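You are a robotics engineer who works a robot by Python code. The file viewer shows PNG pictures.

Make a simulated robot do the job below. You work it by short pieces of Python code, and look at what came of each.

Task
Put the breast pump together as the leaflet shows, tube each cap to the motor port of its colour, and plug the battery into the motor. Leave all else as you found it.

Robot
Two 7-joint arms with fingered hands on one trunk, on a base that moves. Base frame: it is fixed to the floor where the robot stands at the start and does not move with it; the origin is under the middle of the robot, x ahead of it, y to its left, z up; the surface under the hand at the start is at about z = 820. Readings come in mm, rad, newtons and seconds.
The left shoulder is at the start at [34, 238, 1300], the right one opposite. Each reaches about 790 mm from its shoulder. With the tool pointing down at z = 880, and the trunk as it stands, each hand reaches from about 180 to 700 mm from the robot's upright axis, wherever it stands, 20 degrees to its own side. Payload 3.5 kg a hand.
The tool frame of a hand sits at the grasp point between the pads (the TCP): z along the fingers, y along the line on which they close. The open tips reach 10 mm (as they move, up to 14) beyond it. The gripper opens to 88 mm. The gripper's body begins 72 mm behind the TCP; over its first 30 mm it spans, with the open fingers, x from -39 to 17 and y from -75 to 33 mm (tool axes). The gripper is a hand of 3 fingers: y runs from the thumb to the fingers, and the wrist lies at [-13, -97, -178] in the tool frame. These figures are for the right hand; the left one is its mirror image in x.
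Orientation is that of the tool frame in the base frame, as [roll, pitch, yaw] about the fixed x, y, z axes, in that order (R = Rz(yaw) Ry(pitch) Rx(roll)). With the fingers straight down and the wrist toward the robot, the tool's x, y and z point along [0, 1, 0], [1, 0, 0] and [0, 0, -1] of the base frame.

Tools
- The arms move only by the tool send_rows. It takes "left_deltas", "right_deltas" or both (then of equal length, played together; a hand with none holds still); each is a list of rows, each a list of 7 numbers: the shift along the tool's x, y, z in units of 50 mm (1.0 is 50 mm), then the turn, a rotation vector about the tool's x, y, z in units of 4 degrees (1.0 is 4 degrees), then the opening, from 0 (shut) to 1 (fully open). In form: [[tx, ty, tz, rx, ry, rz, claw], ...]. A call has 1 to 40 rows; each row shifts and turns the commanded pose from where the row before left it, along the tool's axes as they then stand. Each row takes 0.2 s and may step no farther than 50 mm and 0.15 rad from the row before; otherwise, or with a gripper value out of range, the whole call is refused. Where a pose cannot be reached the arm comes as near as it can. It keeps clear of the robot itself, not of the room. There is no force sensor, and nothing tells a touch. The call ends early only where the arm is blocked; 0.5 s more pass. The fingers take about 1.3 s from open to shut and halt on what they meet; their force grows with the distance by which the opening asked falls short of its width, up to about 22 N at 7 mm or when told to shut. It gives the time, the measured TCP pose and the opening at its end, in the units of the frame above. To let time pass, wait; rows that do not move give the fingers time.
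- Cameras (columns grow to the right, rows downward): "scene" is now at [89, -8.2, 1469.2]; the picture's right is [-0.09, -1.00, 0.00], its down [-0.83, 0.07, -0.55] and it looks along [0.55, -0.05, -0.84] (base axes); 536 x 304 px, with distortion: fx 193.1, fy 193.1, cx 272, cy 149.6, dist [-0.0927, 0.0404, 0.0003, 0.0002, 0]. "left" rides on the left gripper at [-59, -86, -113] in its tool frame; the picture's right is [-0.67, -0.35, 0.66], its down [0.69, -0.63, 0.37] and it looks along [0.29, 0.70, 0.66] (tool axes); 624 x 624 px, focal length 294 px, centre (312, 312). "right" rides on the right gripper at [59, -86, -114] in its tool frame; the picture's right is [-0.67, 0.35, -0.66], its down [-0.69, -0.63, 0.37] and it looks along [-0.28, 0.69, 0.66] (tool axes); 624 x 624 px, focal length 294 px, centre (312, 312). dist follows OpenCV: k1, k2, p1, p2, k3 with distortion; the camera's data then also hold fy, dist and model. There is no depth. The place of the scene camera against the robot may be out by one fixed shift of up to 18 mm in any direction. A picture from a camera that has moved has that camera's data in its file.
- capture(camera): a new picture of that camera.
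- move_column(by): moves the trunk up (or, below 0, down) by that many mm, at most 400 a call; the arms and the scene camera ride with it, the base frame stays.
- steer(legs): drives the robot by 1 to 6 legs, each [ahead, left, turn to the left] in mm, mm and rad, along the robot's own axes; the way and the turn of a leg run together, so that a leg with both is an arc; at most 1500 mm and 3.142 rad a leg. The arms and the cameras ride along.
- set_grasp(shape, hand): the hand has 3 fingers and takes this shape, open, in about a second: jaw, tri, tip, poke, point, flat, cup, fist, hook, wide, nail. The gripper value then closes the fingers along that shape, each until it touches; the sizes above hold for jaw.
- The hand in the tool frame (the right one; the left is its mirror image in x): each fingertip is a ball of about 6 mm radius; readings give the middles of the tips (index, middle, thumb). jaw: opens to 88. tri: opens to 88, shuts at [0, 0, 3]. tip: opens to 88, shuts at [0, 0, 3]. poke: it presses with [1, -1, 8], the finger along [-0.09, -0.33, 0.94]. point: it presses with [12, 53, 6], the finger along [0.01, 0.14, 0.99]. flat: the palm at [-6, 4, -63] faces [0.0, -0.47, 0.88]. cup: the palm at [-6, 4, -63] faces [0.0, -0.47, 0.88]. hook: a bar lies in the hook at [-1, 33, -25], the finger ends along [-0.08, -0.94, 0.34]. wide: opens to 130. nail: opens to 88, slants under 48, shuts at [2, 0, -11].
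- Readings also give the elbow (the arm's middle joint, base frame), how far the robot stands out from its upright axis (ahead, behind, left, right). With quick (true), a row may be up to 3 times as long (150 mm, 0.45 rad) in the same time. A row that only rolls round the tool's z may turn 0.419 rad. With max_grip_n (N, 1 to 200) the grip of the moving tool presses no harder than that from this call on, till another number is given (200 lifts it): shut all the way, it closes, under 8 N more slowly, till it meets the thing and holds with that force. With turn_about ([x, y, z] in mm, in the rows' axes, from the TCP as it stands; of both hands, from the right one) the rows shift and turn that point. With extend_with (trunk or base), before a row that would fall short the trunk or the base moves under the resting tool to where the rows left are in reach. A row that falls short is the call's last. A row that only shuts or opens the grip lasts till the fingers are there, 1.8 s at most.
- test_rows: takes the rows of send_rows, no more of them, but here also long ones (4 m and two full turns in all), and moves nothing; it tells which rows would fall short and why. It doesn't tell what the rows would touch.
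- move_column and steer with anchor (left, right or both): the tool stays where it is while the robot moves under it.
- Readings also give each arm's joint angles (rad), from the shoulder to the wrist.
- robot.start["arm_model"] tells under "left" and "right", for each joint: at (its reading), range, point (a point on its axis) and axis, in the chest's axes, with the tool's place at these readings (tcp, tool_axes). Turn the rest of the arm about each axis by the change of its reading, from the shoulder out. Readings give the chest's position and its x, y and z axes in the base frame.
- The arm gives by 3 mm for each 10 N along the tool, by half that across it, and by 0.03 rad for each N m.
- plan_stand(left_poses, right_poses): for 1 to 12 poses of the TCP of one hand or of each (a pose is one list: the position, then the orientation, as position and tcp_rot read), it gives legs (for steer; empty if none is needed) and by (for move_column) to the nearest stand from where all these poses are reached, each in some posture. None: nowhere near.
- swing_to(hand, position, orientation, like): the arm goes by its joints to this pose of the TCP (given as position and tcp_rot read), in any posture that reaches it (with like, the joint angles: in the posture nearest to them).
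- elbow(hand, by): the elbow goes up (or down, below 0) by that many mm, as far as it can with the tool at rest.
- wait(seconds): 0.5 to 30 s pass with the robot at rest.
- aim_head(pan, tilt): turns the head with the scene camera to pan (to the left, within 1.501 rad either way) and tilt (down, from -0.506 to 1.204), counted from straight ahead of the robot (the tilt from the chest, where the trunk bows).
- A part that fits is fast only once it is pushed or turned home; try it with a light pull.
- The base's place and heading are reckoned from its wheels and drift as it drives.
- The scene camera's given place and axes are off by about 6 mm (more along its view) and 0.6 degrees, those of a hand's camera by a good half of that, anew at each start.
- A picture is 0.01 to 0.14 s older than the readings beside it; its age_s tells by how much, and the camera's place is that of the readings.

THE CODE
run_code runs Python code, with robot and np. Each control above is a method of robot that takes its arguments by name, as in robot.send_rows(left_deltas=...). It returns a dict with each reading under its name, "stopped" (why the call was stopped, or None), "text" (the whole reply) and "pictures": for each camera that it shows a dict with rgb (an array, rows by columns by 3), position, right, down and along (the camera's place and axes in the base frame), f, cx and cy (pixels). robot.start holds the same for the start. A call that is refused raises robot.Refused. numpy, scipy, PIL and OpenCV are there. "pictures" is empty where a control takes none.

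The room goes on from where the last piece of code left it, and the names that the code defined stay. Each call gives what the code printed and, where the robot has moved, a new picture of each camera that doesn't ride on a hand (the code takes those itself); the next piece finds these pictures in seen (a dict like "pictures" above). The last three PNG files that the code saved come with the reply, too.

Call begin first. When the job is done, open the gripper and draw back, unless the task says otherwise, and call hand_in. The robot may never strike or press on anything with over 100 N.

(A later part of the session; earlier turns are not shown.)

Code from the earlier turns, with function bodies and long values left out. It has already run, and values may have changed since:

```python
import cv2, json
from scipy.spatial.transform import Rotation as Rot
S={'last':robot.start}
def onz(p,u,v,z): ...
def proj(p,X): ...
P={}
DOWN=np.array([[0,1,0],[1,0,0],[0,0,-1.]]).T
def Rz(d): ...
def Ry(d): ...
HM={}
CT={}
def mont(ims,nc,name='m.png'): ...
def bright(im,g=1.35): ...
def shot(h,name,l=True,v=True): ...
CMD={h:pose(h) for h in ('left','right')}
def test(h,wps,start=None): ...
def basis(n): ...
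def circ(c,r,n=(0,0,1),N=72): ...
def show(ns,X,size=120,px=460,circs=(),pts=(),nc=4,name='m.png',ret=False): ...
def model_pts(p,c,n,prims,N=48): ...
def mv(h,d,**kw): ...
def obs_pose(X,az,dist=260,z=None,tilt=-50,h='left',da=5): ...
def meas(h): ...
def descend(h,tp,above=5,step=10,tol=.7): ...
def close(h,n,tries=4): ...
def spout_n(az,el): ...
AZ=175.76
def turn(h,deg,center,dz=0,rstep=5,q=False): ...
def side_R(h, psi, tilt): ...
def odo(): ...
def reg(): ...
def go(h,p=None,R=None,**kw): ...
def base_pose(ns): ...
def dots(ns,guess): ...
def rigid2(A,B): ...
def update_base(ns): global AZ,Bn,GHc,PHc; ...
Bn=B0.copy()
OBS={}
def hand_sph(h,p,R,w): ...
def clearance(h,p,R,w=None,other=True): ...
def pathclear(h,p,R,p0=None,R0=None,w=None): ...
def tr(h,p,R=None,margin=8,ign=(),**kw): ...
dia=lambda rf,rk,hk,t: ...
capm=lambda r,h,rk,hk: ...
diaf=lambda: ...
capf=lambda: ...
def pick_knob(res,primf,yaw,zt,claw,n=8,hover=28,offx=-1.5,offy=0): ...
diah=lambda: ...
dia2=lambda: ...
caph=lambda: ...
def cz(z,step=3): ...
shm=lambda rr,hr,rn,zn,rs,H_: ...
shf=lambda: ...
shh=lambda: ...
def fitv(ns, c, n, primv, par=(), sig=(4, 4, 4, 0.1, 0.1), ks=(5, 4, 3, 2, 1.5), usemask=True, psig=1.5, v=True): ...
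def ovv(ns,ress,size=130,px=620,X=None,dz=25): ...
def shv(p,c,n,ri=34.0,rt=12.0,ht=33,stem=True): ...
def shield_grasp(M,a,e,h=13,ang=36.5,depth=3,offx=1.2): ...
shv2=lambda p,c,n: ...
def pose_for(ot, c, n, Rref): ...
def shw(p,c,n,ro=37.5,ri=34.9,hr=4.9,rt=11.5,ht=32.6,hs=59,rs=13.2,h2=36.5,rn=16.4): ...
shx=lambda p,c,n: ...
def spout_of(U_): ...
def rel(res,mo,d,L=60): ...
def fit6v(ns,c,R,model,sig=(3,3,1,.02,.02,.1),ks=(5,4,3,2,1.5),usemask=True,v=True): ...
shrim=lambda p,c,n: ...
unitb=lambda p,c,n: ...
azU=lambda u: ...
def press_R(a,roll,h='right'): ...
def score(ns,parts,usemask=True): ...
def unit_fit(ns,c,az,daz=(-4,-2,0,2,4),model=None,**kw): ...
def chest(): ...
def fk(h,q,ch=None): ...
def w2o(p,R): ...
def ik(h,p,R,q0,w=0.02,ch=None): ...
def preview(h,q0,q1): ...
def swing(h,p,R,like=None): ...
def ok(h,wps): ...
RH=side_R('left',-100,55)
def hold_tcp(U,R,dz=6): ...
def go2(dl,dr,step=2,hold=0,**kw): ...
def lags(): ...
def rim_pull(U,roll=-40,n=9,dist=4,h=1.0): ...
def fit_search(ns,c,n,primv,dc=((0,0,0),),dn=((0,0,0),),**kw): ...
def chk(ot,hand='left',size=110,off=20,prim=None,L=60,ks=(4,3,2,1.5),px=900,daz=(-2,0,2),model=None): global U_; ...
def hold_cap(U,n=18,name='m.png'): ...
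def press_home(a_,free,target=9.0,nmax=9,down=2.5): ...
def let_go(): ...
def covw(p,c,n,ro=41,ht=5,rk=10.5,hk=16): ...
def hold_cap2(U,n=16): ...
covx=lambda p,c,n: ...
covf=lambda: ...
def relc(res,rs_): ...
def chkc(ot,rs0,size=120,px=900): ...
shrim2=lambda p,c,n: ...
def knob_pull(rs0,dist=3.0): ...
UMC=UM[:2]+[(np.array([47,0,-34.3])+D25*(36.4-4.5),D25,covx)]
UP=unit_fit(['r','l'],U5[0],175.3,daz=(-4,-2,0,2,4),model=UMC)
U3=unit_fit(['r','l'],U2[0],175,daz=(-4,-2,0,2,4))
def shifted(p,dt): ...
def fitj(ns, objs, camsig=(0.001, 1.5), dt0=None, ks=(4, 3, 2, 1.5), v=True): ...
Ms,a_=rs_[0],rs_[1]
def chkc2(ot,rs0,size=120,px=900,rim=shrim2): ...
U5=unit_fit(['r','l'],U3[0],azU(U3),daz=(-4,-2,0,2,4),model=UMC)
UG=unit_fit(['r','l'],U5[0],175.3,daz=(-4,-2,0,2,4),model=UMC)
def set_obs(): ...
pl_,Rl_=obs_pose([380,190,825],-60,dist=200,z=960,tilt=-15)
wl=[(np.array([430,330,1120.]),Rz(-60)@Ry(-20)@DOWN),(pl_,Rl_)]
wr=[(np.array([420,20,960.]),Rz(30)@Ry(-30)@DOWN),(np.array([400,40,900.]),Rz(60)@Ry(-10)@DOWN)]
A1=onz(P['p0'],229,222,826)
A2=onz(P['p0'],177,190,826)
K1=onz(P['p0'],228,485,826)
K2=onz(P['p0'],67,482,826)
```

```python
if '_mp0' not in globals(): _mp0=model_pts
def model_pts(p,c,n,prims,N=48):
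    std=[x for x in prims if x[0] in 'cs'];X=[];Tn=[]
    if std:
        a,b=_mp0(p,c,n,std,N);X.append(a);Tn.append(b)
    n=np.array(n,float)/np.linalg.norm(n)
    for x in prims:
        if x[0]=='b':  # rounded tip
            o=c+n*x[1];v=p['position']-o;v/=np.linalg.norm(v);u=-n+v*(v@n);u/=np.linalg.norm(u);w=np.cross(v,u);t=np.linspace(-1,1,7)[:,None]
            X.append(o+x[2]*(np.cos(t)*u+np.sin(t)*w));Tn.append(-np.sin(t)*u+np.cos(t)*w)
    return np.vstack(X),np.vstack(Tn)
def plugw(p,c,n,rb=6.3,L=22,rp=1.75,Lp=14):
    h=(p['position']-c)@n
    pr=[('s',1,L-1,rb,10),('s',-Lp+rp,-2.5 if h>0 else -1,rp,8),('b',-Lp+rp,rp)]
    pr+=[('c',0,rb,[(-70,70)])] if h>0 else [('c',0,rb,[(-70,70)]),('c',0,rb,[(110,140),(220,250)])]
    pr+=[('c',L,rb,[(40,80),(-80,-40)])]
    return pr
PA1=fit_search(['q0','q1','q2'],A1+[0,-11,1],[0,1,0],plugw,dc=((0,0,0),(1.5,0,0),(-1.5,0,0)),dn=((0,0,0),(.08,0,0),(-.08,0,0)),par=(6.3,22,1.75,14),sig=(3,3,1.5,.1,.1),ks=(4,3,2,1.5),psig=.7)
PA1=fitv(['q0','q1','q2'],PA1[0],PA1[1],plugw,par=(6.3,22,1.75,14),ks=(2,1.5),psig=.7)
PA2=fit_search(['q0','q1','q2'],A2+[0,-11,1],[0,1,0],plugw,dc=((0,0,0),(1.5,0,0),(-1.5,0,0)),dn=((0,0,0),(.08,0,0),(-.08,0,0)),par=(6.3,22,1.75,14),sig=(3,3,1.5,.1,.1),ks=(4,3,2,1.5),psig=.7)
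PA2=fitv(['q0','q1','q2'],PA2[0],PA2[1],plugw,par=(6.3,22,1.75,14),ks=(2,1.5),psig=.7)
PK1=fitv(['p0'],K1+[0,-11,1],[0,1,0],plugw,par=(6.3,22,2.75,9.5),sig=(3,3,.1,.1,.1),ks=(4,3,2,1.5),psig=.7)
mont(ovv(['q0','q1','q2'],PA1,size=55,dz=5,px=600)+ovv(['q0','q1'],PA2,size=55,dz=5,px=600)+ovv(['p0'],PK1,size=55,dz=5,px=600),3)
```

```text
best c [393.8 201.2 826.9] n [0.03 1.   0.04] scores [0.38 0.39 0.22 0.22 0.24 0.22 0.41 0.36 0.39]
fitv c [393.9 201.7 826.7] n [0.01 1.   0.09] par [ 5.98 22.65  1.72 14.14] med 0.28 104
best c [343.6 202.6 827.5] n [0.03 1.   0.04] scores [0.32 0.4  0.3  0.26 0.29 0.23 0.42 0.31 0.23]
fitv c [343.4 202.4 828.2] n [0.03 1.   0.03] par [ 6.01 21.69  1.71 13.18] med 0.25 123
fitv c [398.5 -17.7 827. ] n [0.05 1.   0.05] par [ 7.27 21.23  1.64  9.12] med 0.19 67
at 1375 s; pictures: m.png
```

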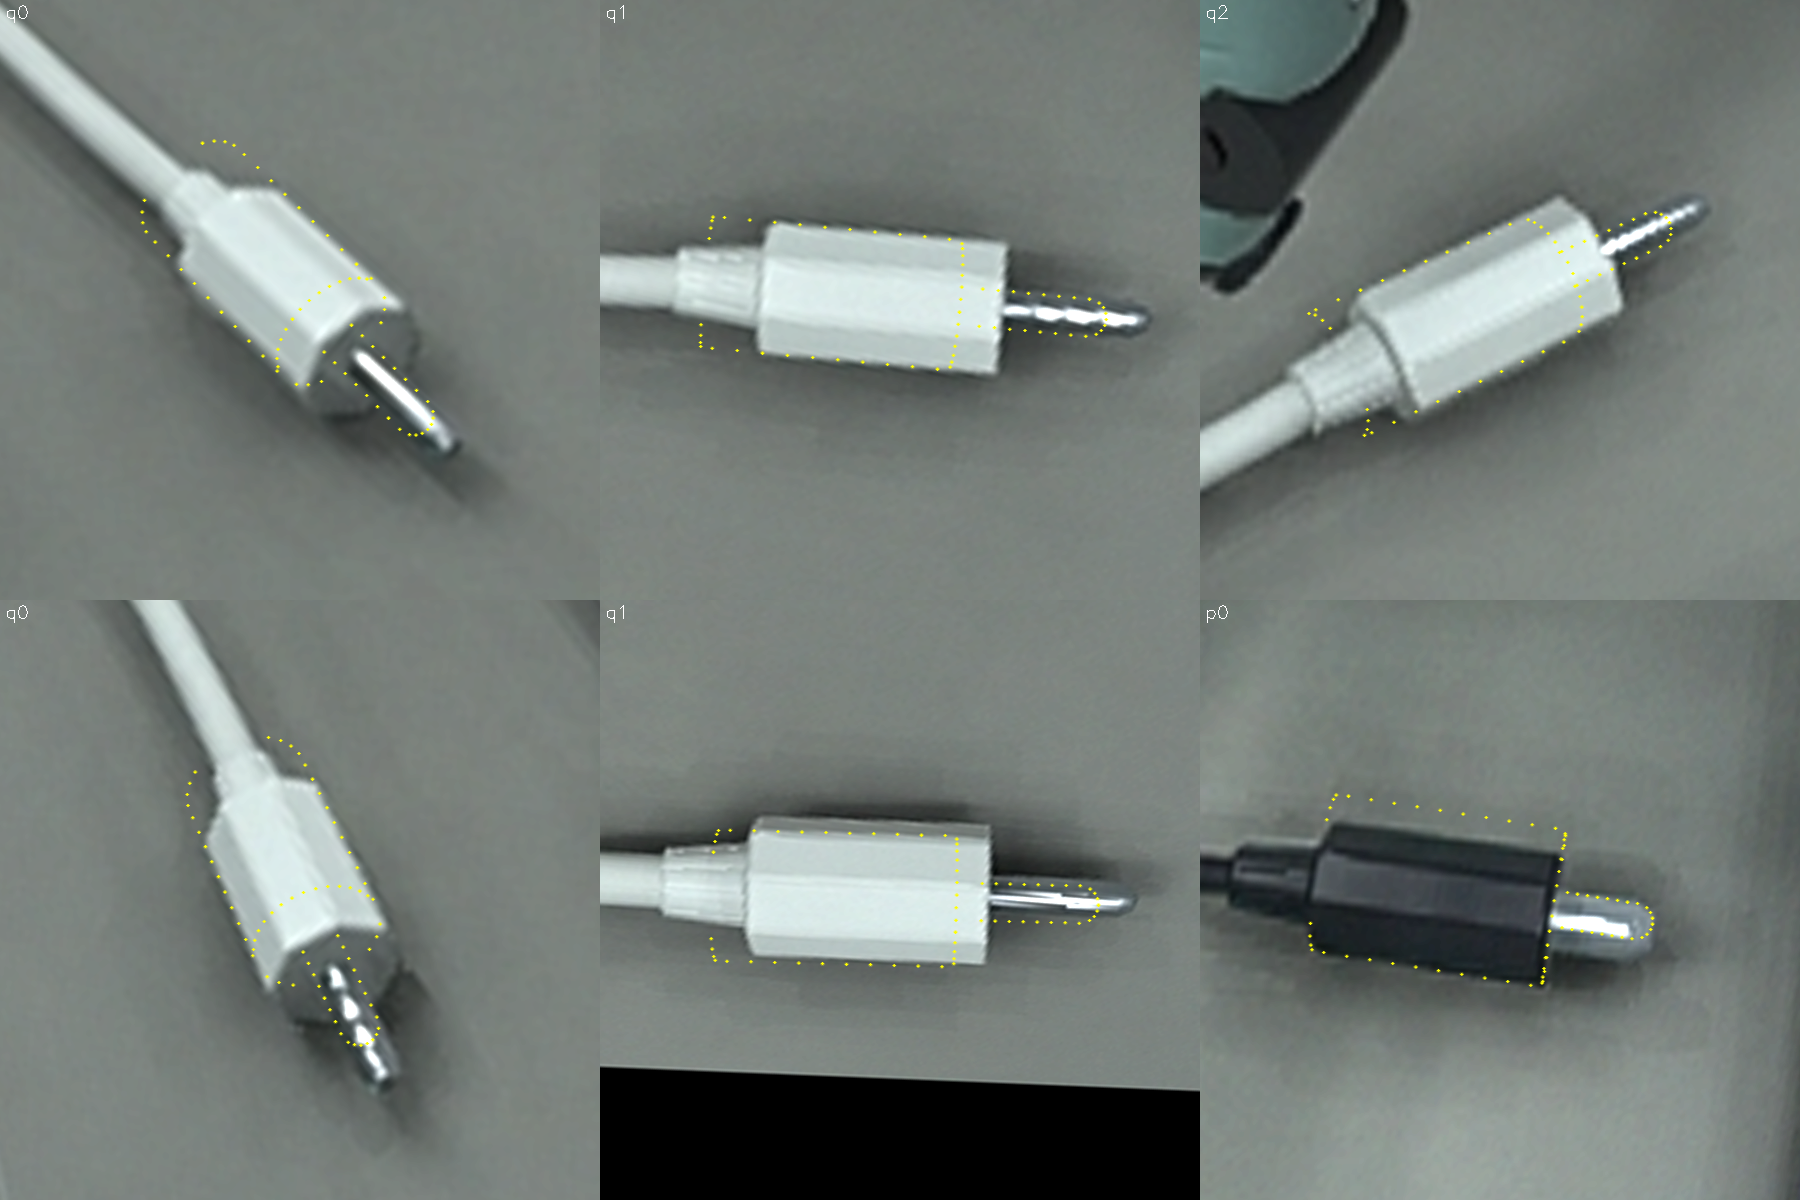

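```python
def plug_fit(ns,c,n,prim,ax=(-4,-2,0,2,4),lat=1.5,**kw):
    n=np.array(n,float);n/=np.linalg.norm(n);a,b,_=basis(n)
    cand=[(np.array(c)+n*i+a*j+b*k) for i in np.arange(min(ax),max(ax)+.1,1.0) for j in (-lat,0,lat) for k in (-lat,0,lat)]
    sc=[score(ns,[(x,n,lambda p,x=x:prim(p,x,n))]) for x in cand];top=[cand[i] for i in np.argsort(sc)[::-1][:5]]
    kw.setdefault('ks',(2,1.5,1.5))
    return fit_search(ns,np.zeros(3),n,prim,dc=top,**kw)
PA1=plug_fit(['q0','q1','q2'],[393.8,197.6,827],[0.02,1,0],plugw)
PA1=fitv(['q0','q1','q2'],PA1[0],PA1[1],plugw,par=(6.3,22,1.75,14),ks=(1.5,1.5),psig=.7)
PA2=plug_fit(['q0','q1','q2'],[343.4,199,827],[0.02,1,0],plugw)
PA2=fitv(['q0','q1','q2'],PA2[0],PA2[1],plugw,par=(6.3,22,1.75,14),ks=(1.5,1.5),psig=.7)
mont(ovv(['q0','q1','q2'],PA1,size=55,dz=5,px=600)+ovv(['q0','q1','q2'],PA2,size=55,dz=5,px=600),3)
```

```text
best c [394.5 197.2 825.1] n [ 0.05  1.   -0.01] scores [0.41 0.42 0.3  0.43 0.42]
fitv c [394.3 197.3 825.4] n [0.04 1.   0.01] par [ 6.06 21.83  1.7  14.18] med 0.21 162
best c [344.2 199.1 825.6] n [ 0.03  1.   -0.  ] scores [0.52 0.52 0.59 0.31 0.51]
fitv c [344.1 199.1 825.6] n [ 0.03  1.   -0.  ] par [ 6.23 21.87  1.75 13.87] med 0.35 209
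at 1375 s; pictures: m.png
```

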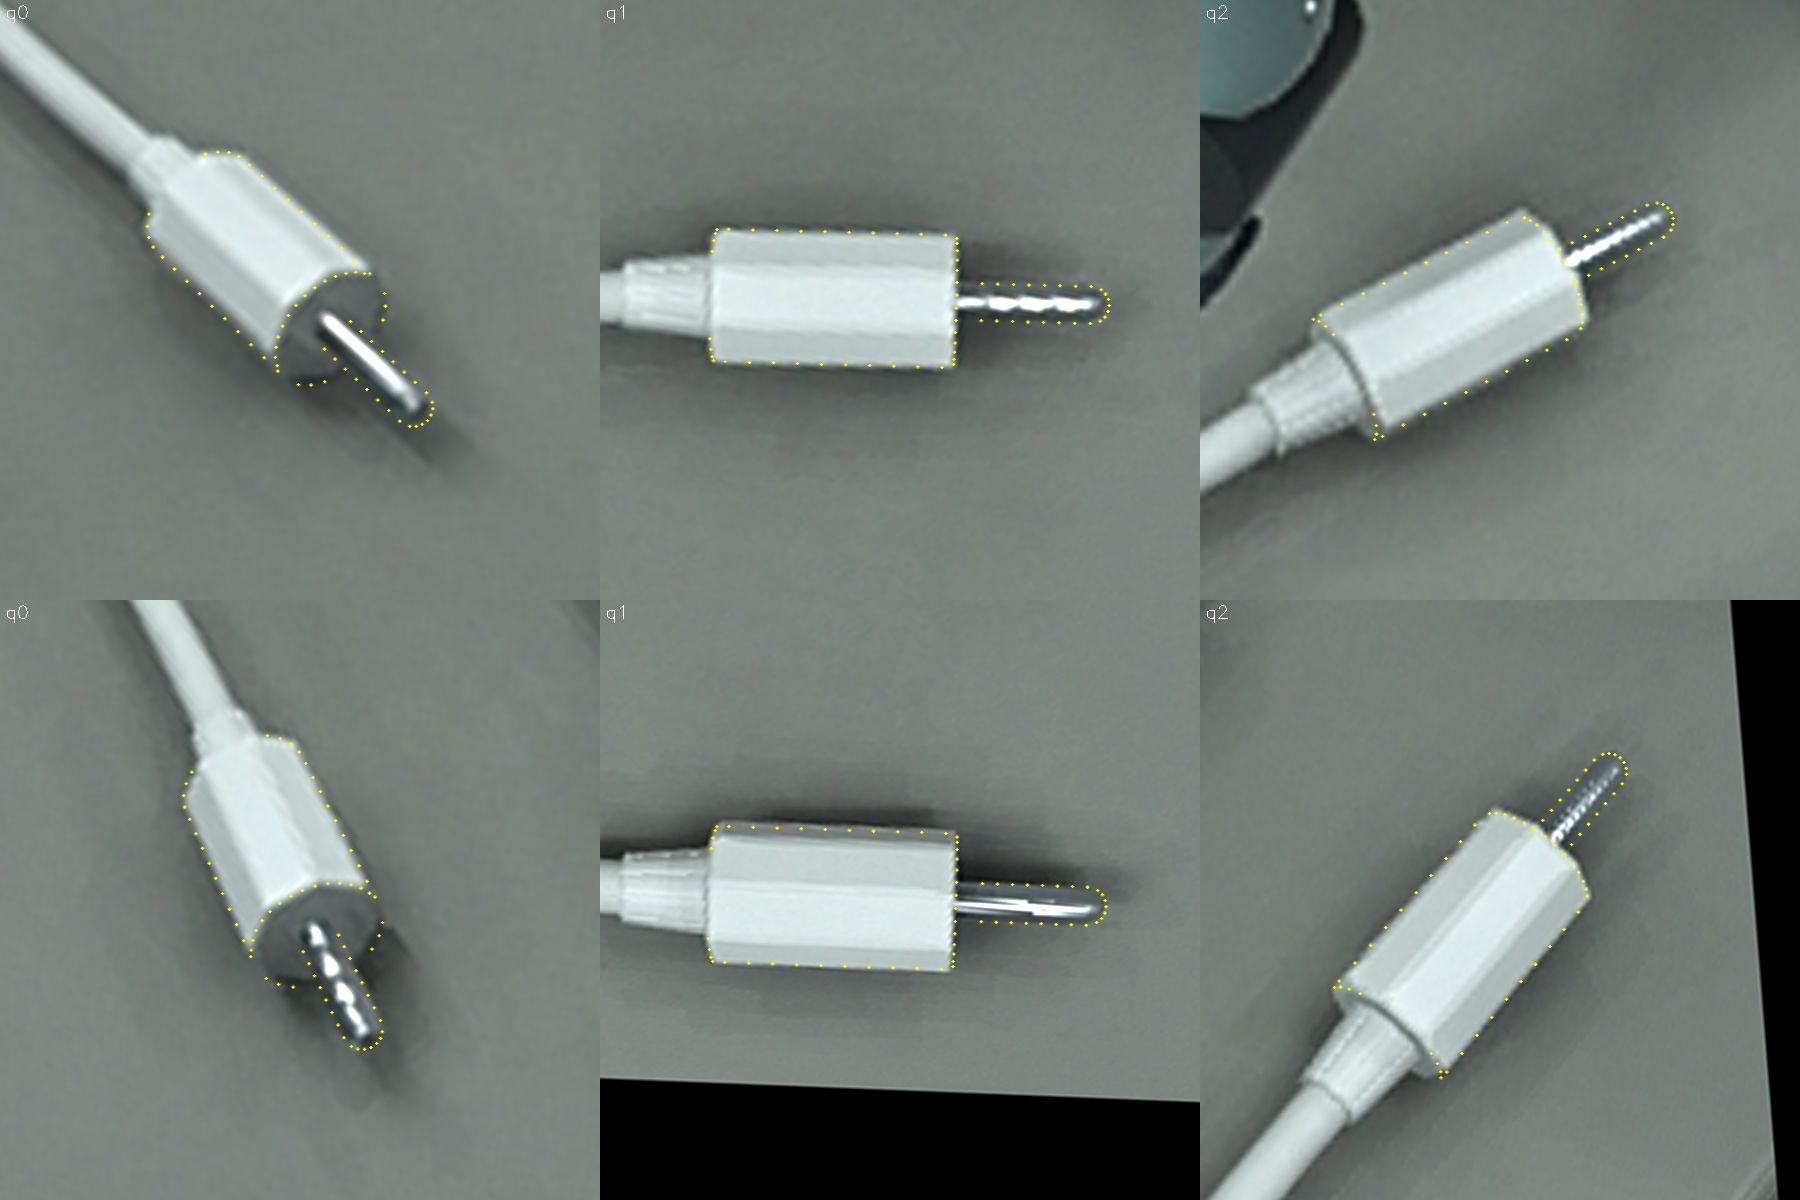

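```python
PLW=(6.15,22,1.75,14);PLK=(6.15,22,2.75,9.5)
plW=lambda p,c,n:plugw(p,c,n,*PLW);plK=lambda p,c,n:plugw(p,c,n,*PLK)
UPV=np.array([0,0,1.])
def plug_grasp(c,n,h='right',al=15,ax=15.9,dz=4.2,flip=False):
    n=np.array([n[0],n[1],0.]);n/=np.linalg.norm(n);ca,sa=np.cos(np.radians(al)),np.sin(np.radians(al))
    x=(n*ca-UPV*sa)*(1 if (h=='right')!=flip else -1);z=-n*sa-UPV*ca
    return np.array(c,float)+n*ax+UPV*dz,np.c_[x,np.cross(z,x),z]
pg,Rg=plug_grasp(PA1[0],PA1[1])
OTp=(Rg.T@(PA1[0]-pg),Rg.T@PA1[1]);print(pg,OTp)
for psi in (20,35,50):
    pi_,Ri=pose_for(OTp,Bn[1],UPV,side_R('right',psi,15))
    print(psi,np.round(pi_),{k:round(v) for k,v in clearance('right',pi_,Ri,w=10,other=False).items()},{k:round(v) for k,v in clearance('right',pi_+[0,0,25],Ri,w=10,other=False).items()})
    test('right',[(pg+[0,0,60],Rg),(np.array([470,180,930.]),Ri),(pi_+[0,0,30],Ri),(pi_,Ri)])
def visible(h,p,R,X,others=(),margin=2):
    cp=p+R@CT[h][0];v=X-cp;L=np.linalg.norm(v);v/=L
    loc_=CT[h][1].T@R.T@v if CT[h][1].shape==(3,3) else None
    return cp,v,L,loc_
print(CT['left'])
```

```text
[395.01 213.14 829.57] (array([-14.27,  -0.  ,   8.17]), array([ 0.96,  0.  , -0.27]))
20 [596. 213. 897.] {'g': 117, 'p': 20, 'motor': 0, 'table': 59, 'wall': 570, 'leaf': 77, 'back': 246} {'g': 106, 'p': 23, 'motor': 24, 'table': 84, 'wall': 570, 'leaf': 90, 'back': 246}
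7 rows: right hand would fall short: row 7 (row 7: the arm would meet the robot's body; short by 17.0 mm and 0.0 rad; another posture of the arm reaches the last pose; with extend_with the robot looks for a place from which the rows are in reach)
35 [597. 212. 897.] {'g': 98, 'p': 52, 'motor': 0, 'table': 59, 'wall': 553, 'leaf': 74, 'back': 243} {'g': 95, 'p': 53, 'motor': 24, 'table': 84, 'wall': 553, 'leaf': 87, 'back': 243}
7 rows: every row is in reach
50 [597. 211. 897.] {'g': 68, 'p': 72, 'motor': -1, 'table': 59, 'wall': 502, 'leaf': 72, 'back': 241} {'g': 58, 'p': 72, 'motor': 24, 'table': 84, 'wall': 502, 'leaf': 84, 'back': 241}
7 rows: every row is in reach
(array([ -58.85,  -84.66, -113.99]), array([[-0.67,  0.69,  0.29],
       [-0.35, -0.63,  0.69],
       [ 0.66,  0.37,  0.66]]))
at 1375 s; pictures: scene
```

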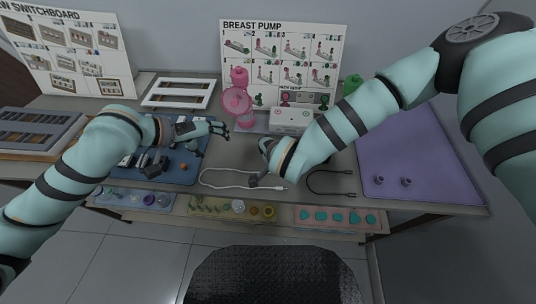

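```python
def spheres(extra=()):
    L=[s for k,v in OBS.items() if k!='motor' for s in v]+list(extra)
    return np.array([a for a,b in L]),np.array([b for a,b in L])
def find_obs(h,X,others,ref,zmin=915,azs=range(0,360,10),els=(10,20,30,40,55),ds=(200,250,300,350),q0=None,top=6,mar=22,near=25):
    # others: list of (p,R) of the working hand (the first one is used for the line of sight)
    o='left' if h=='right' else 'right';HS=[hand_sph(o,p,R,12) for p,R in others]
    Y,s=spheres(zip(*HS[0]));Yall=np.vstack([a for a,b in HS]);sall=np.concatenate([b for a,b in HS]);out=[]
    q0=np.array(S['last'][h+'_joint angles']) if q0 is None else np.array(q0)
    for az in azs:
      for el in els:
        u=spout_n(az,el);tt=np.clip((Y-X)@u,near,400);gap=(np.linalg.norm(X+tt[:,None]*u-Y,axis=1)-s).min()
        if gap<3: continue
        q_=np.linalg.norm(np.cross(u,ref))
        for d in ds:
          for tilt in (-10,-30,-50,-70):
            for da in (-10,10,30):
              for roll in (0,-30,30):
                sg=1 if h=='left' else -1
                R=Rz(az+180+sg*da)@Ry(tilt)@DOWN@Rz(roll);p=X+u*d-R@CT[h][0];v=CT[h][1].T@R.T@(-u)
                if v[2]<=0: continue
                uv=312+294*v[:2]/v[2]
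                if uv.min()<60 or uv.max()>564: continue
                ui=uv.astype(int)
                if HM[h][ui[1]-25:ui[1]+25,ui[0]-25:ui[0]+25].any(): continue
                A,r=hand_sph(h,p,R,10)
                if (A[:,2]-r).min()<zmin: continue
                if (np.linalg.norm(A[:,None]-Yall[None],axis=2)-r[:,None]-sall[None]).min()<mar+10: continue
                c=clearance(h,p,R,w=10,other=False)
                if min(c.values())<mar: continue
                out.append((q_/(d*v[2])*300,az,el,d,tilt,da,roll,p,R,gap))
    out.sort(key=lambda a:-a[0]);res=[]
    for a in out[:150]:
        q,e=ik(h,a[7],a[8],q0);el_=fk(h,q)[2][3]
        if e<.05 and q[5]<-0.3 and q[3]<2.4 and (el_[2]>930 or el_[0]<200):
            print(round(a[0],2),a[1:7],np.round(a[7]),'gap',round(a[9]),np.round(q,1),np.round(el_));res.append((a[7],a[8]))
            if len(res)>=top: break
    return res
pi_,Ri=pose_for(OTp,Bn[1],UPV,side_R('right',40,15))
ref=pi_+Ri@CT['right'][0]-Bn[1];ref/=np.linalg.norm(ref)
OBSL=find_obs('left',Bn[1]+[0,0,4],[(pi_+[0,0,16],Ri),(pi_,Ri),(pg,Rg),(np.array([470,180,930.]),Ri)],ref,azs=range(60,200,10))
```

```text
1.25 (110, 20, 300, -30, 30, 0) [641. 440. 932.] gap 8 [ 0.7  0.5 -0.2  1.3  1.5 -0.9 -0.5] [231. 600. 998.]
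1.15 (120, 20, 300, -30, 30, 0) [601. 444. 932.] gap 14 [ 0.5  0.6 -0.2  1.6  1.1 -0.8 -0. ] [185. 623. 979.]
1.1 (110, 20, 300, -50, 10, 0) [625. 386. 980.] gap 8 [ 0.7  0.3  0.1  1.1  2.  -1.3 -0.9] [249. 544. 987.]
1.08 (110, 20, 350, -70, -10, 0) [ 569.  400. 1046.] gap 8 [ 0.8  0.3  0.3  1.   2.6 -1.9 -0.8] [ 263.  541. 1000.]
1.07 (110, 20, 350, -30, 30, 0) [625. 485. 949.] gap 8 [ 0.6  0.6 -0.1  1.4  1.6 -1.  -0.5] [ 215.  624. 1001.]
1.02 (130, 20, 300, -30, 30, 0) [561. 441. 932.] gap 14 [ 0.3  0.5 -0.1  1.9  0.8 -1.   0.3] [143. 600. 943.]
at 1375 s; pictures: none, as the robot has not moved
```

```python
po,Ro=OBSL[1]
wl=[(np.array([450,470,980.]),Ro),(po+[0,15,30],Ro),(po,Ro)]
if ok('left',wl):
    for w in wl: tr('left',*w,q=True,claw=0.15)
shot('left','l')
def hover_plug(res,prim,h='right',al=15,flip=False,claw=0.32,hover=22,ax=15.9,dz=4.2,route=True):
    pg,Rg=plug_grasp(res[0],res[1],h,al,ax,dz,flip)
    if route: tr(h,pg+[0,0,55],Rg,claw=claw,q=True)
    go(h,pg+[0,0,hover],Rg,claw=claw,step=20,q=True)
    p=shot(h,'a')
    r=plug_fit(['a'],res[0],res[1],prim,sig=(3,3,.05,.08,.02) if abs(basis(res[1])[0][2])<.5 else (3,3,.05,.02,.08),usemask=False)
    pg,Rg2=plug_grasp(r[0],r[1],h,al,ax,dz,flip)
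    print('best-meas',np.round(p['best'][0]-meas(h),1),'to go',np.round(pg-p['best'][0],1),'rot',np.round(np.degrees(Rot.from_matrix(Rg2@Rg.T).as_rotvec()),1))
    return r,pg,Rg2,p
r,pg,Rg,p=hover_plug(PA1,plW)
mont(ovv(['a'],r,size=70,dz=5,px=620)+[bright(P['l']['rgb'],1.2)[2:622,2:622]]+show(['l'],Bn[1],size=80,px=620,ret=True),3)
```

```text
4 rows: every row is in reach
loc 71 dt [-0.63  0.28 -0.56] dr [ 0.22 -0.02 -0.04] rms 0.032
loc 94 dt [-0.64 -0.45 -0.16] dr [ 0.03 -0.04 -0.02] rms 0.029
best c [396.4 196.6 823.9] n [0.01 1.   0.01] scores [0.41 0.41 0.37 0.43 0.39]
best-meas [-0.8  0.1 -0.1] to go [  1.8  -0.8 -22. ] rot [-0. -0.  2.]
at 1382 s; pictures: scene, m.png
```

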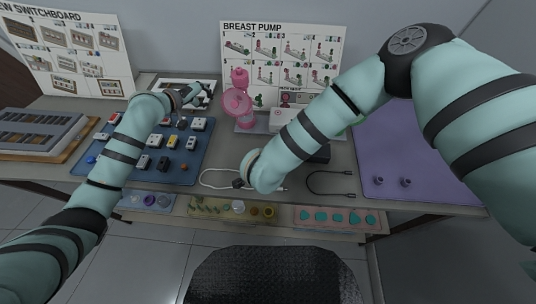

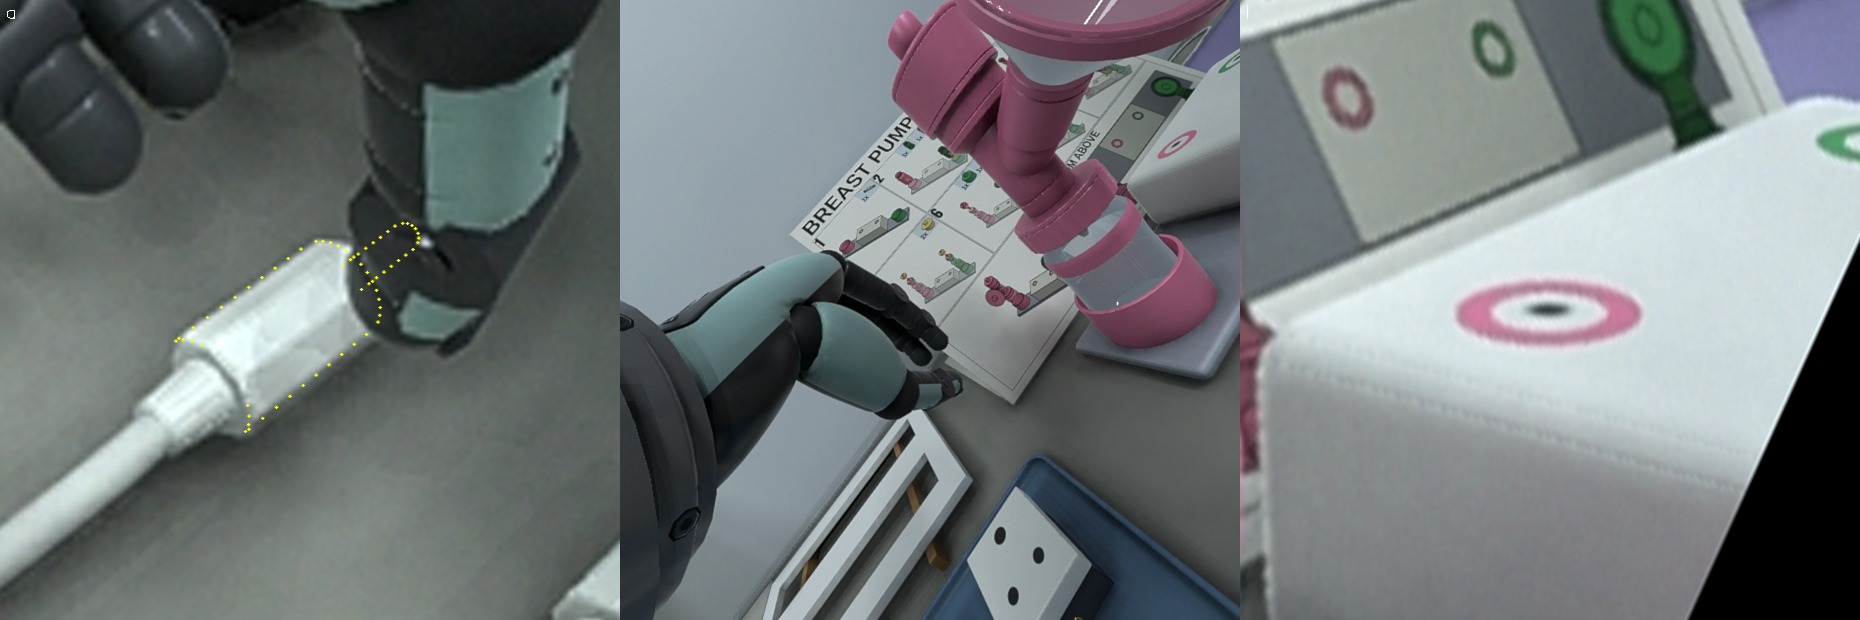

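```python
def turn_cam(h,Rd):
    p0,R0=CMD[h];cp=p0+R0@CT[h][0];R=Rd@R0;tr(h,cp-R@CT[h][0],R,q=True)
turn_cam('left',Rz(-10))
pg,Rg=plug_grasp(PA1[0],PA1[1])
dv=P['a']['best'][0]-meas('right')
descend('right',pg-dv*0.5,above=6,step=8)
shot('right','b0',v=False)
close('right',14)
shot('right','b1',v=False)
mv('right',[0,0,15],step=6)
shot('right','b2',v=False);print(S['last']['right_fingertips'])
OTp=(Rg.T@(PA1[0]-pg),Rg.T@PA1[1])
ims=[]
for nm in ('b0','b1','b2'):
    t,R=P[nm]['best'];ims+=ovv([nm],(t+R@OTp[0],R@OTp[1],lambda p:plW(p,t+R@OTp[0],R@OTp[1])),size=70,dz=8)
mont(ims,3)
```

```text
descend err [0.7 0.1 1. ]
grip right 6.1 [[4.8, 8.4, 5.0], [-8.5, 7.0, 3.0], [-0.2, -12.1, 1.5]] None
closed right 6.1 [[4.8, 8.4, 5.0], [-8.5, 7.0, 3.0], [-0.2, -12.1, 1.5]]
right [396.3 212.  846. ] err [1.  0.2 0. ] [ 0.1 -0.1 -0.3] w 5.2 elb [358.6, 49.7, 1215.6] t 1388.3
[[5.6, 7.2, 4.0], [-10.8, 6.4, 3.0], [-0.2, -12.1, 1.5]]
at 1388 s; pictures: scene, m.png
```

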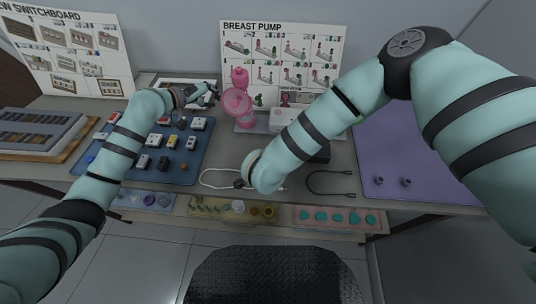

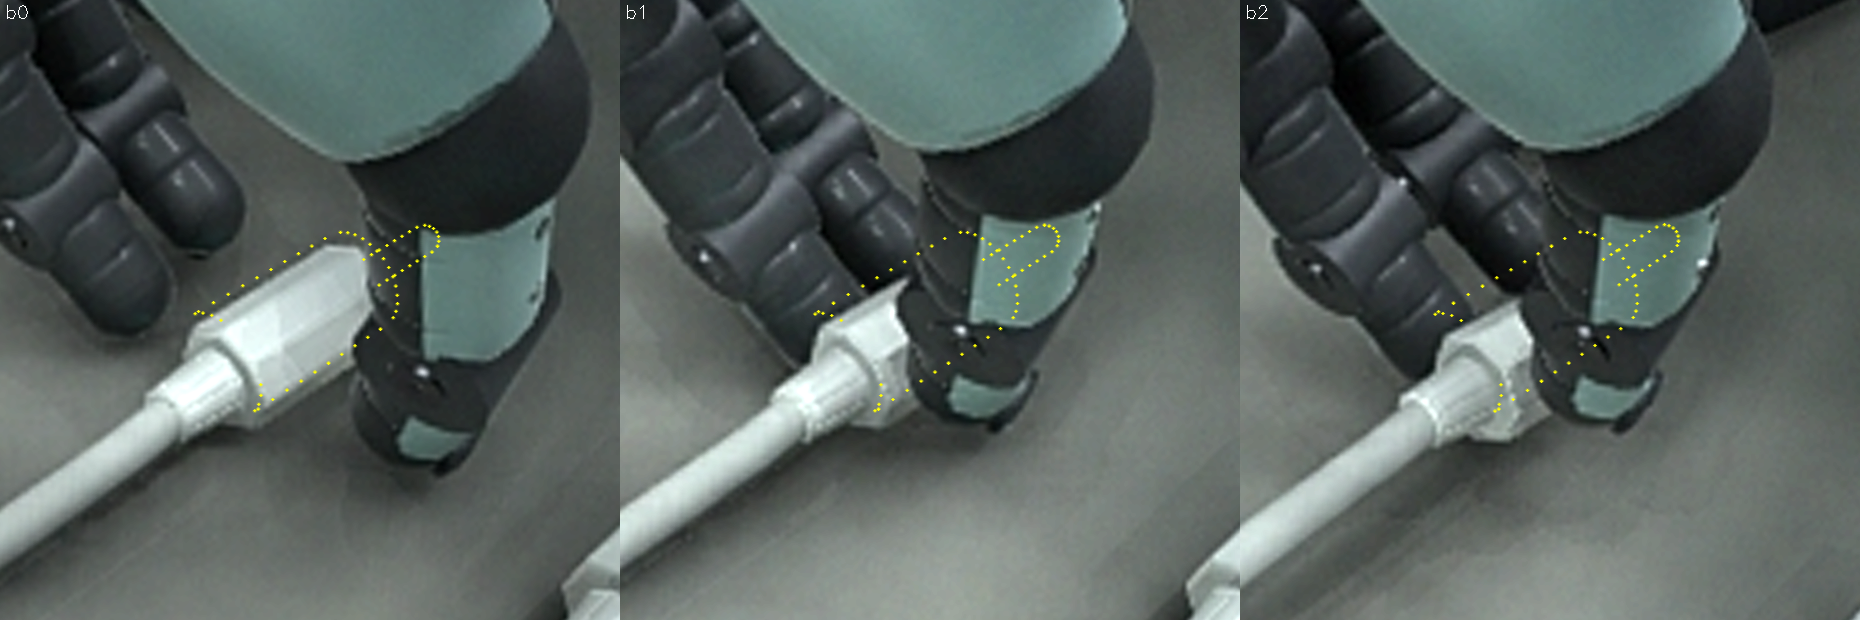

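```python
OTp=(OTp[0]+[0,-2.3,0],OTp[1])
pi_,Ri=pose_for(OTp,Bn[1],UPV,side_R('right',45,15))
wr=[(pg+[10,0,70],Rg),(np.array([470,195,940.]),Ri),(pi_+[0,0,32],Ri)]
if ok('right',wr+[(pi_,Ri)]):
    for i,w in enumerate(wr):
        tr('right',*w,rstep=8,step=35);print(S['last']['right_fingertips'])
        if i==1: shot('left','l0',v=False);sc0=robot.capture(camera='scene')['pictures']['scene']['rgb']
    shot('right','r');shot('left','l');print(S['last']['right_joint angles'])
    t,R=P['r']['best'];c0,n0=t+R@OTp[0],R@OTp[1]
    mont([bright(P[n]['rgb'],1.2) for n in ('r','l')]+[cv2.resize(sc0[40:248,160:368],(624,624),interpolation=cv2.INTER_CUBIC)],3,'a.png')
    mont(ovv(['r','l'],(c0,n0,lambda p:plW(p,c0,n0)),size=90,dz=-2,px=800),2)
```

```text
7 rows: every row is in reach
right [406.3 214.7 898.9] err [ 1.2  1.5 -0.7] [ 0.2 -0.2 -0.1] w 5.2 elb [352.8, 38.3, 1262.7] t 1389.2
[[5.6, 7.2, 4.0], [-10.8, 6.4, 3.0], [-0.2, -12.1, 1.5]]
right [471.3 194.2 940.7] err [ 1.3 -0.8  0.7] [-0.1 -0.  -0.1] w 0.0 elb [160.5, -120.4, 940.0] t 1392.3
[[0.4, 3.6, 3.4], [-9.0, 0.8, 3.2], [-1.9, -2.6, 2.2]]
right [600.4 208.4 929.8] err [ 1.7 -1.3  0.5] [-0.1 -0.2  0.1] w 0.0 elb [195.2, -40.5, 938.0] t 1393.4
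[[1.9, 2.4, 3.0], [-9.0, 0.8, 3.2], [-1.9, -2.6, 2.2]]
loc 134 dt [-0.8   0.47  0.83] dr [0.11 0.05 0.15] rms 0.027
loc 51 dt [-1.97 -0.37 -0.1 ] dr [ 0.1  -0.11 -0.06] rms 0.03
[0.529, 0.208, -0.632, 1.56, -0.372, -0.902, 2.688]
at 1393 s; pictures: scene, a.png, m.png
```

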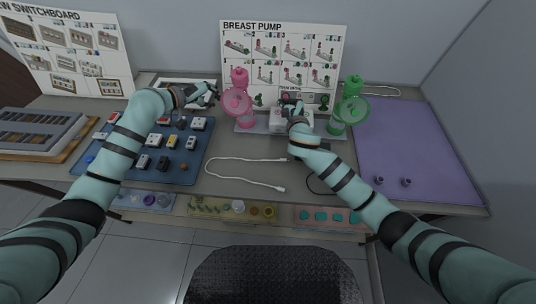

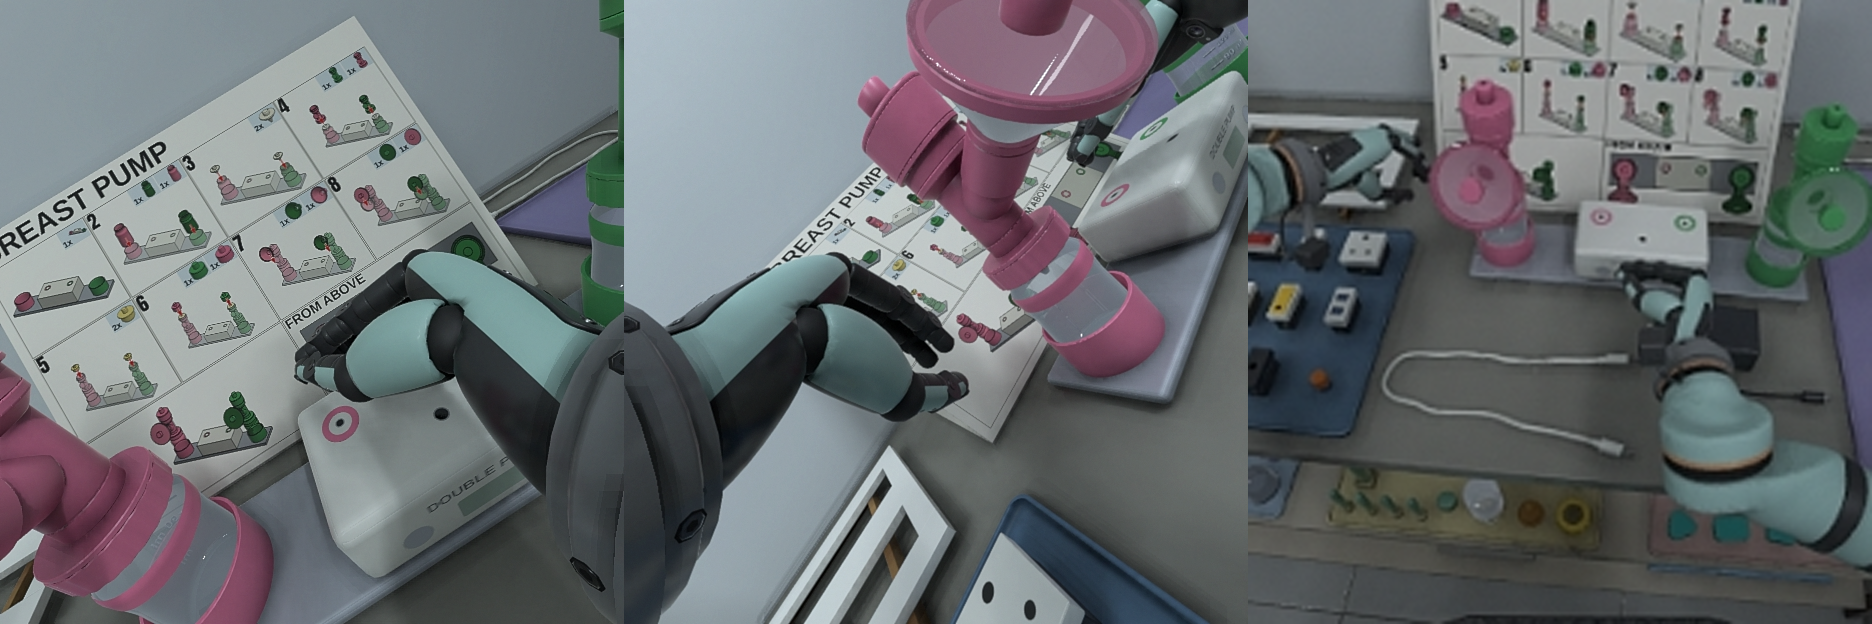

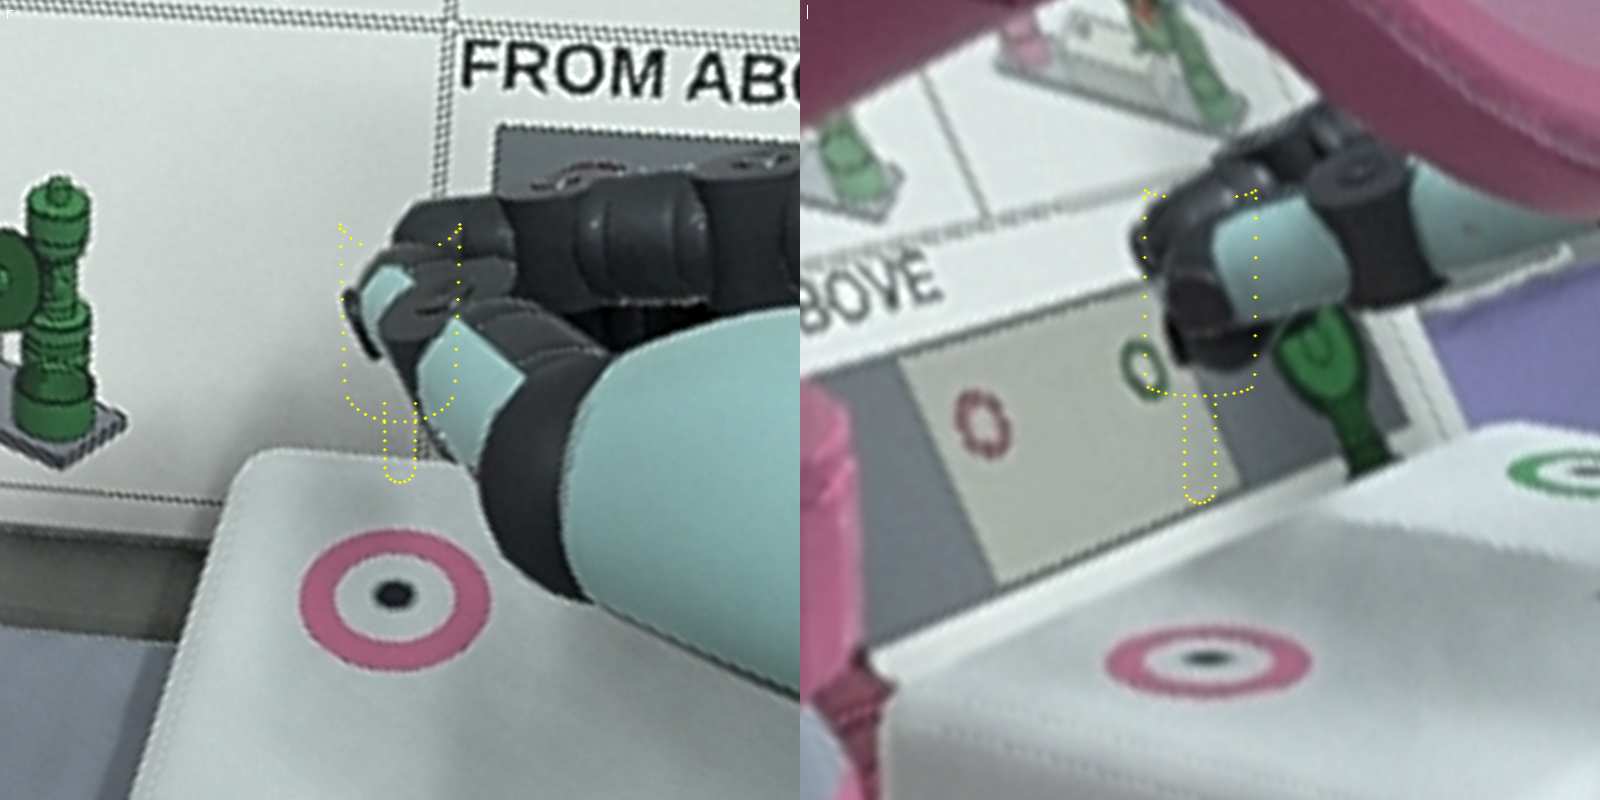

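```python
wr=[(np.array([480,190,950.]),Ri),(np.array([440,200,900.]),Rz(30)@DOWN)]
if ok('right',wr):
    for w in wr: tr('right',*w,claw=0.4,q=True)
shot('right','q0')
tr('right',[400,250,885],Rz(15)@Ry(-5)@DOWN,q=True);shot('right','q1')
tr('right',[410,140,885],Rz(50)@Ry(-5)@DOWN,q=True);shot('right','q2')
def topview(nm,x0,x1,y0,y1,z=825.5,s=2.0):
    xs=np.arange(x1,x0,-1/s);ys=np.arange(y1,y0,-1/s);XX,YY=np.meshgrid(xs,ys,indexing='ij');X=np.c_[XX.ravel(),YY.ravel(),np.full(XX.size,z)]
    p=P[nm] if isinstance(nm,str) else nm;m=proj(p,X).astype(np.float32);m[(X-p['position'])@np.array(p['along'])<=10]=-9
    im=bright(cv2.remap(p['rgb'],m[:,0].reshape(XX.shape),m[:,1].reshape(XX.shape),cv2.INTER_CUBIC),1.3).copy()
    for x in range(int(np.ceil(x0/50))*50,int(x1),50):
        for y in range(int(np.ceil(y0/50))*50,int(y1),50):
            u,v=int((y1-y)*s),int((x1-x)*s);cv2.drawMarker(im,(u,v),(255,255,0),0,8,1)
            if x%100==0 and y%100==0: cv2.putText(im,'%d,%d'%(x,y),(u+3,v-3),0,.4,(255,255,0),1)
    return im
mont([topview(n,270,500,100,480,s=2.4) for n in ('q0','q1','q2')],2)
```

```text
5 rows: every row is in reach
loc 67 dt [-0.66 -0.08 -0.08] dr [-0.01 -0.03 -0.01] rms 0.027
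loc 57 dt [-0.2   0.24 -0.22] dr [ 0.03  0.05 -0.08] rms 0.032
loc 53 dt [ 0.16 -0.63  0.3 ] dr [-0.06 -0.05 -0.03] rms 0.034
at 1401 s; pictures: scene, m.png
```

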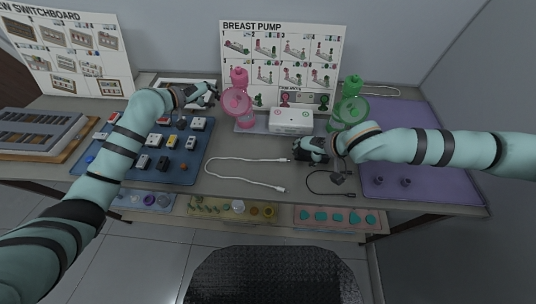

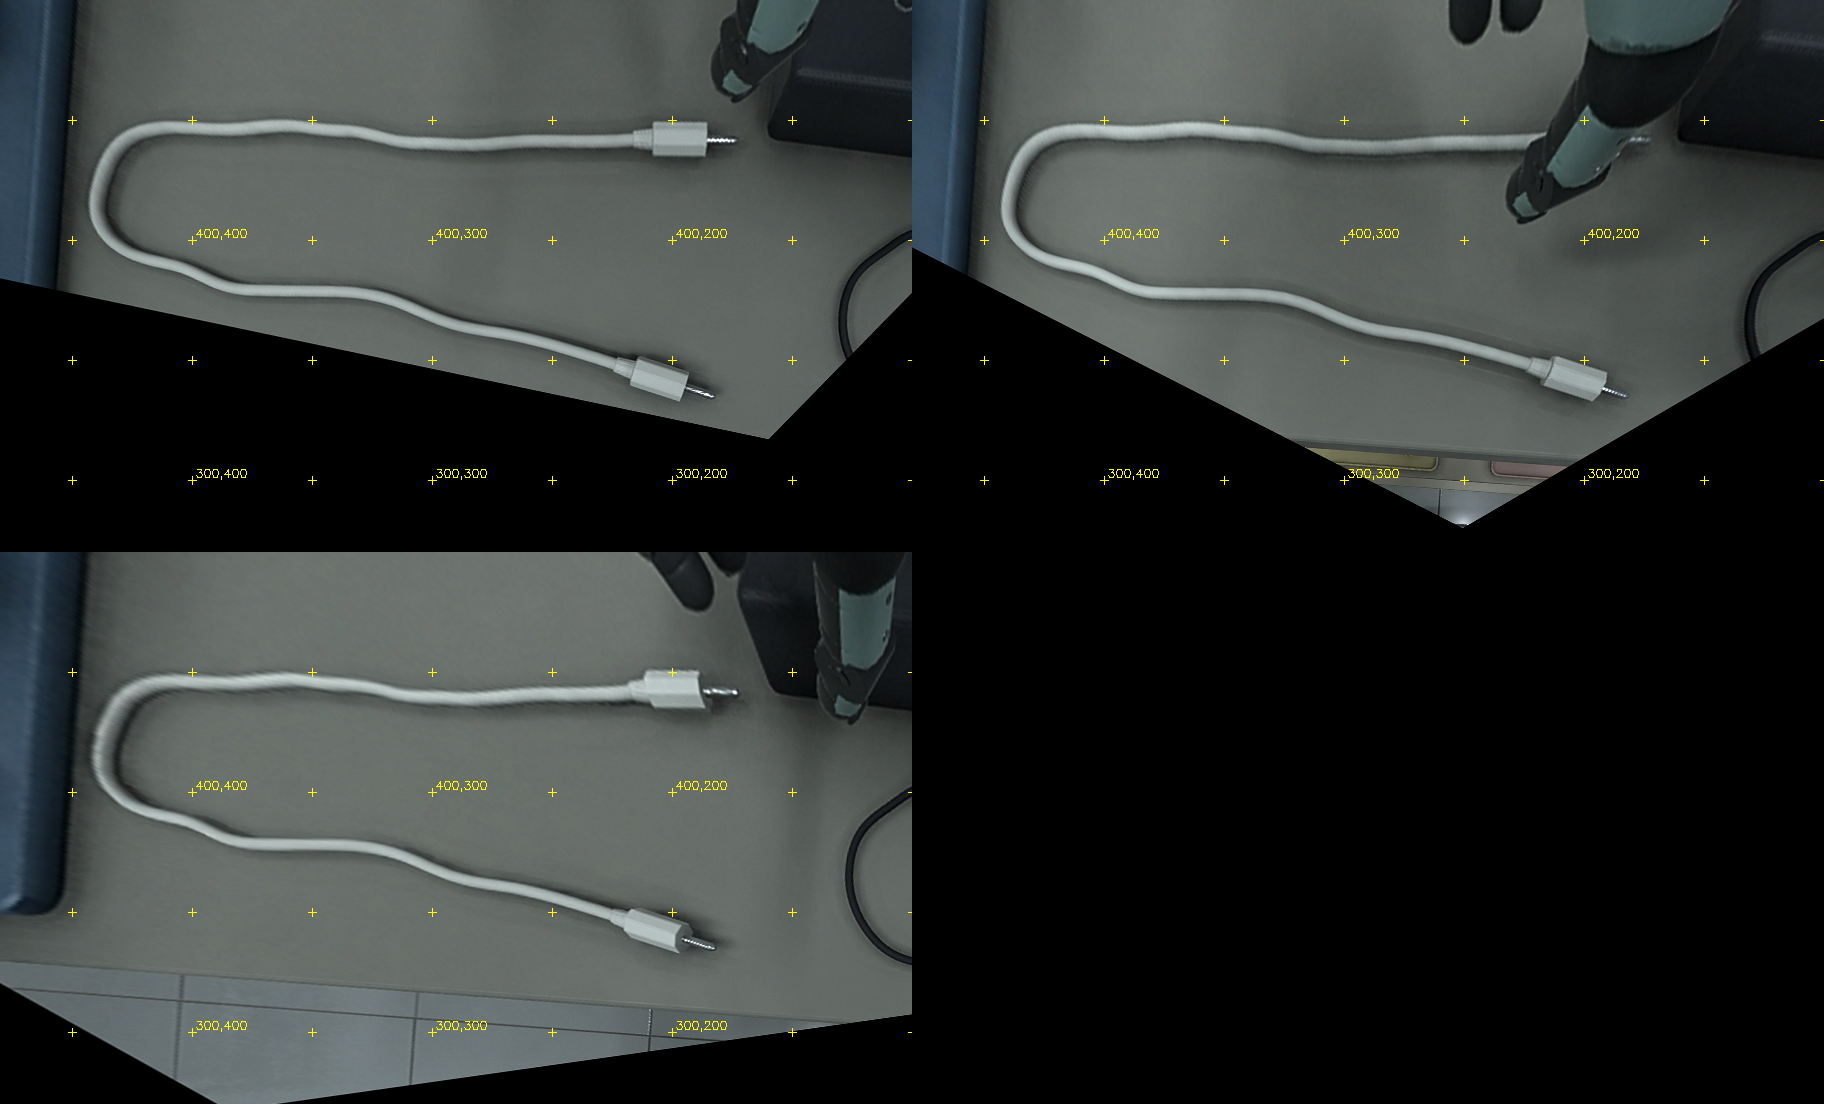

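```python
_so=set_obs
def set_obs():
    _so()
    OBS['blue']=[(np.array([x,y,836.]),36) for x in np.arange(385,760,40) for y in np.arange(480,760,40)]
    OBS['batt']=[(np.array([x,y,846.]),16) for x in np.arange(452,495,14) for y in np.arange(70,146,15)]
set_obs()
PA1=plug_fit(['q0','q2'],[442,186,825.6],[0.0,1,0],plW)
PA2=plug_fit(['q0','q1','q2'],[338.5,194,825.6],[0.33,1,0],plW)
mont(ovv(['q0','q2'],PA1,size=55,dz=5,px=450)+ovv(['q0','q1'],PA2,size=55,dz=5,px=450),4)
pg,Rg=plug_grasp(PA2[0],PA2[1],al=8,dz=3)
X=PA2[0]+PA2[1]*10+[0,0,6]
OBSL=find_obs('left',X,[(pg,Rg),(pg+[0,0,60],Rg),(pg+[40,0,30],Rg)],spout_n(160,0),zmin=845,azs=range(50,100,10),els=(12,20),ds=(200,250))
```

```text
best c [442.3 186.1 826. ] n [ 0.    1.   -0.04] scores [0.64 0.64 0.64 0.64 0.64]
best c [339.1 194.9 825.6] n [ 0.32  0.95 -0.01] scores [0.58 0.57 0.41 0.58 0.36]
1.48 (80, 20, 250, -50, 10, 0) [442. 294. 909.] gap 16 [ 0.4  0.3 -0.2  1.4  2.4 -1.6 -1. ] [170. 553. 940.]
1.48 (80, 20, 250, -50, 30, 30) [444. 295. 922.] gap 16 [ 0.4  0.4 -0.2  1.6  2.2 -1.5 -1.2] [157. 561. 936.]
1.42 (90, 20, 250, -50, 10, 0) [425. 310. 909.] gap 13 [ 0.3  0.4 -0.2  1.6  2.2 -1.4 -1. ] [119. 568. 925.]
1.42 (90, 20, 250, -50, 30, 30) [426. 311. 922.] gap 13 [ 0.2  0.4 -0.2  1.8  2.1 -1.3 -1.2] [109. 576. 925.]
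1.3 (80, 20, 250, -30, 30, 30) [441. 301. 870.] gap 16 [ 0.5  0.5 -0.4  1.6  2.  -1.4 -1. ] [180. 588. 959.]
1.25 (90, 20, 250, -30, 30, 30) [423. 317. 870.] gap 13 [ 0.3  0.6 -0.4  1.8  1.9 -1.2 -1. ] [139. 614. 953.]
at 1401 s; pictures: m.png
```

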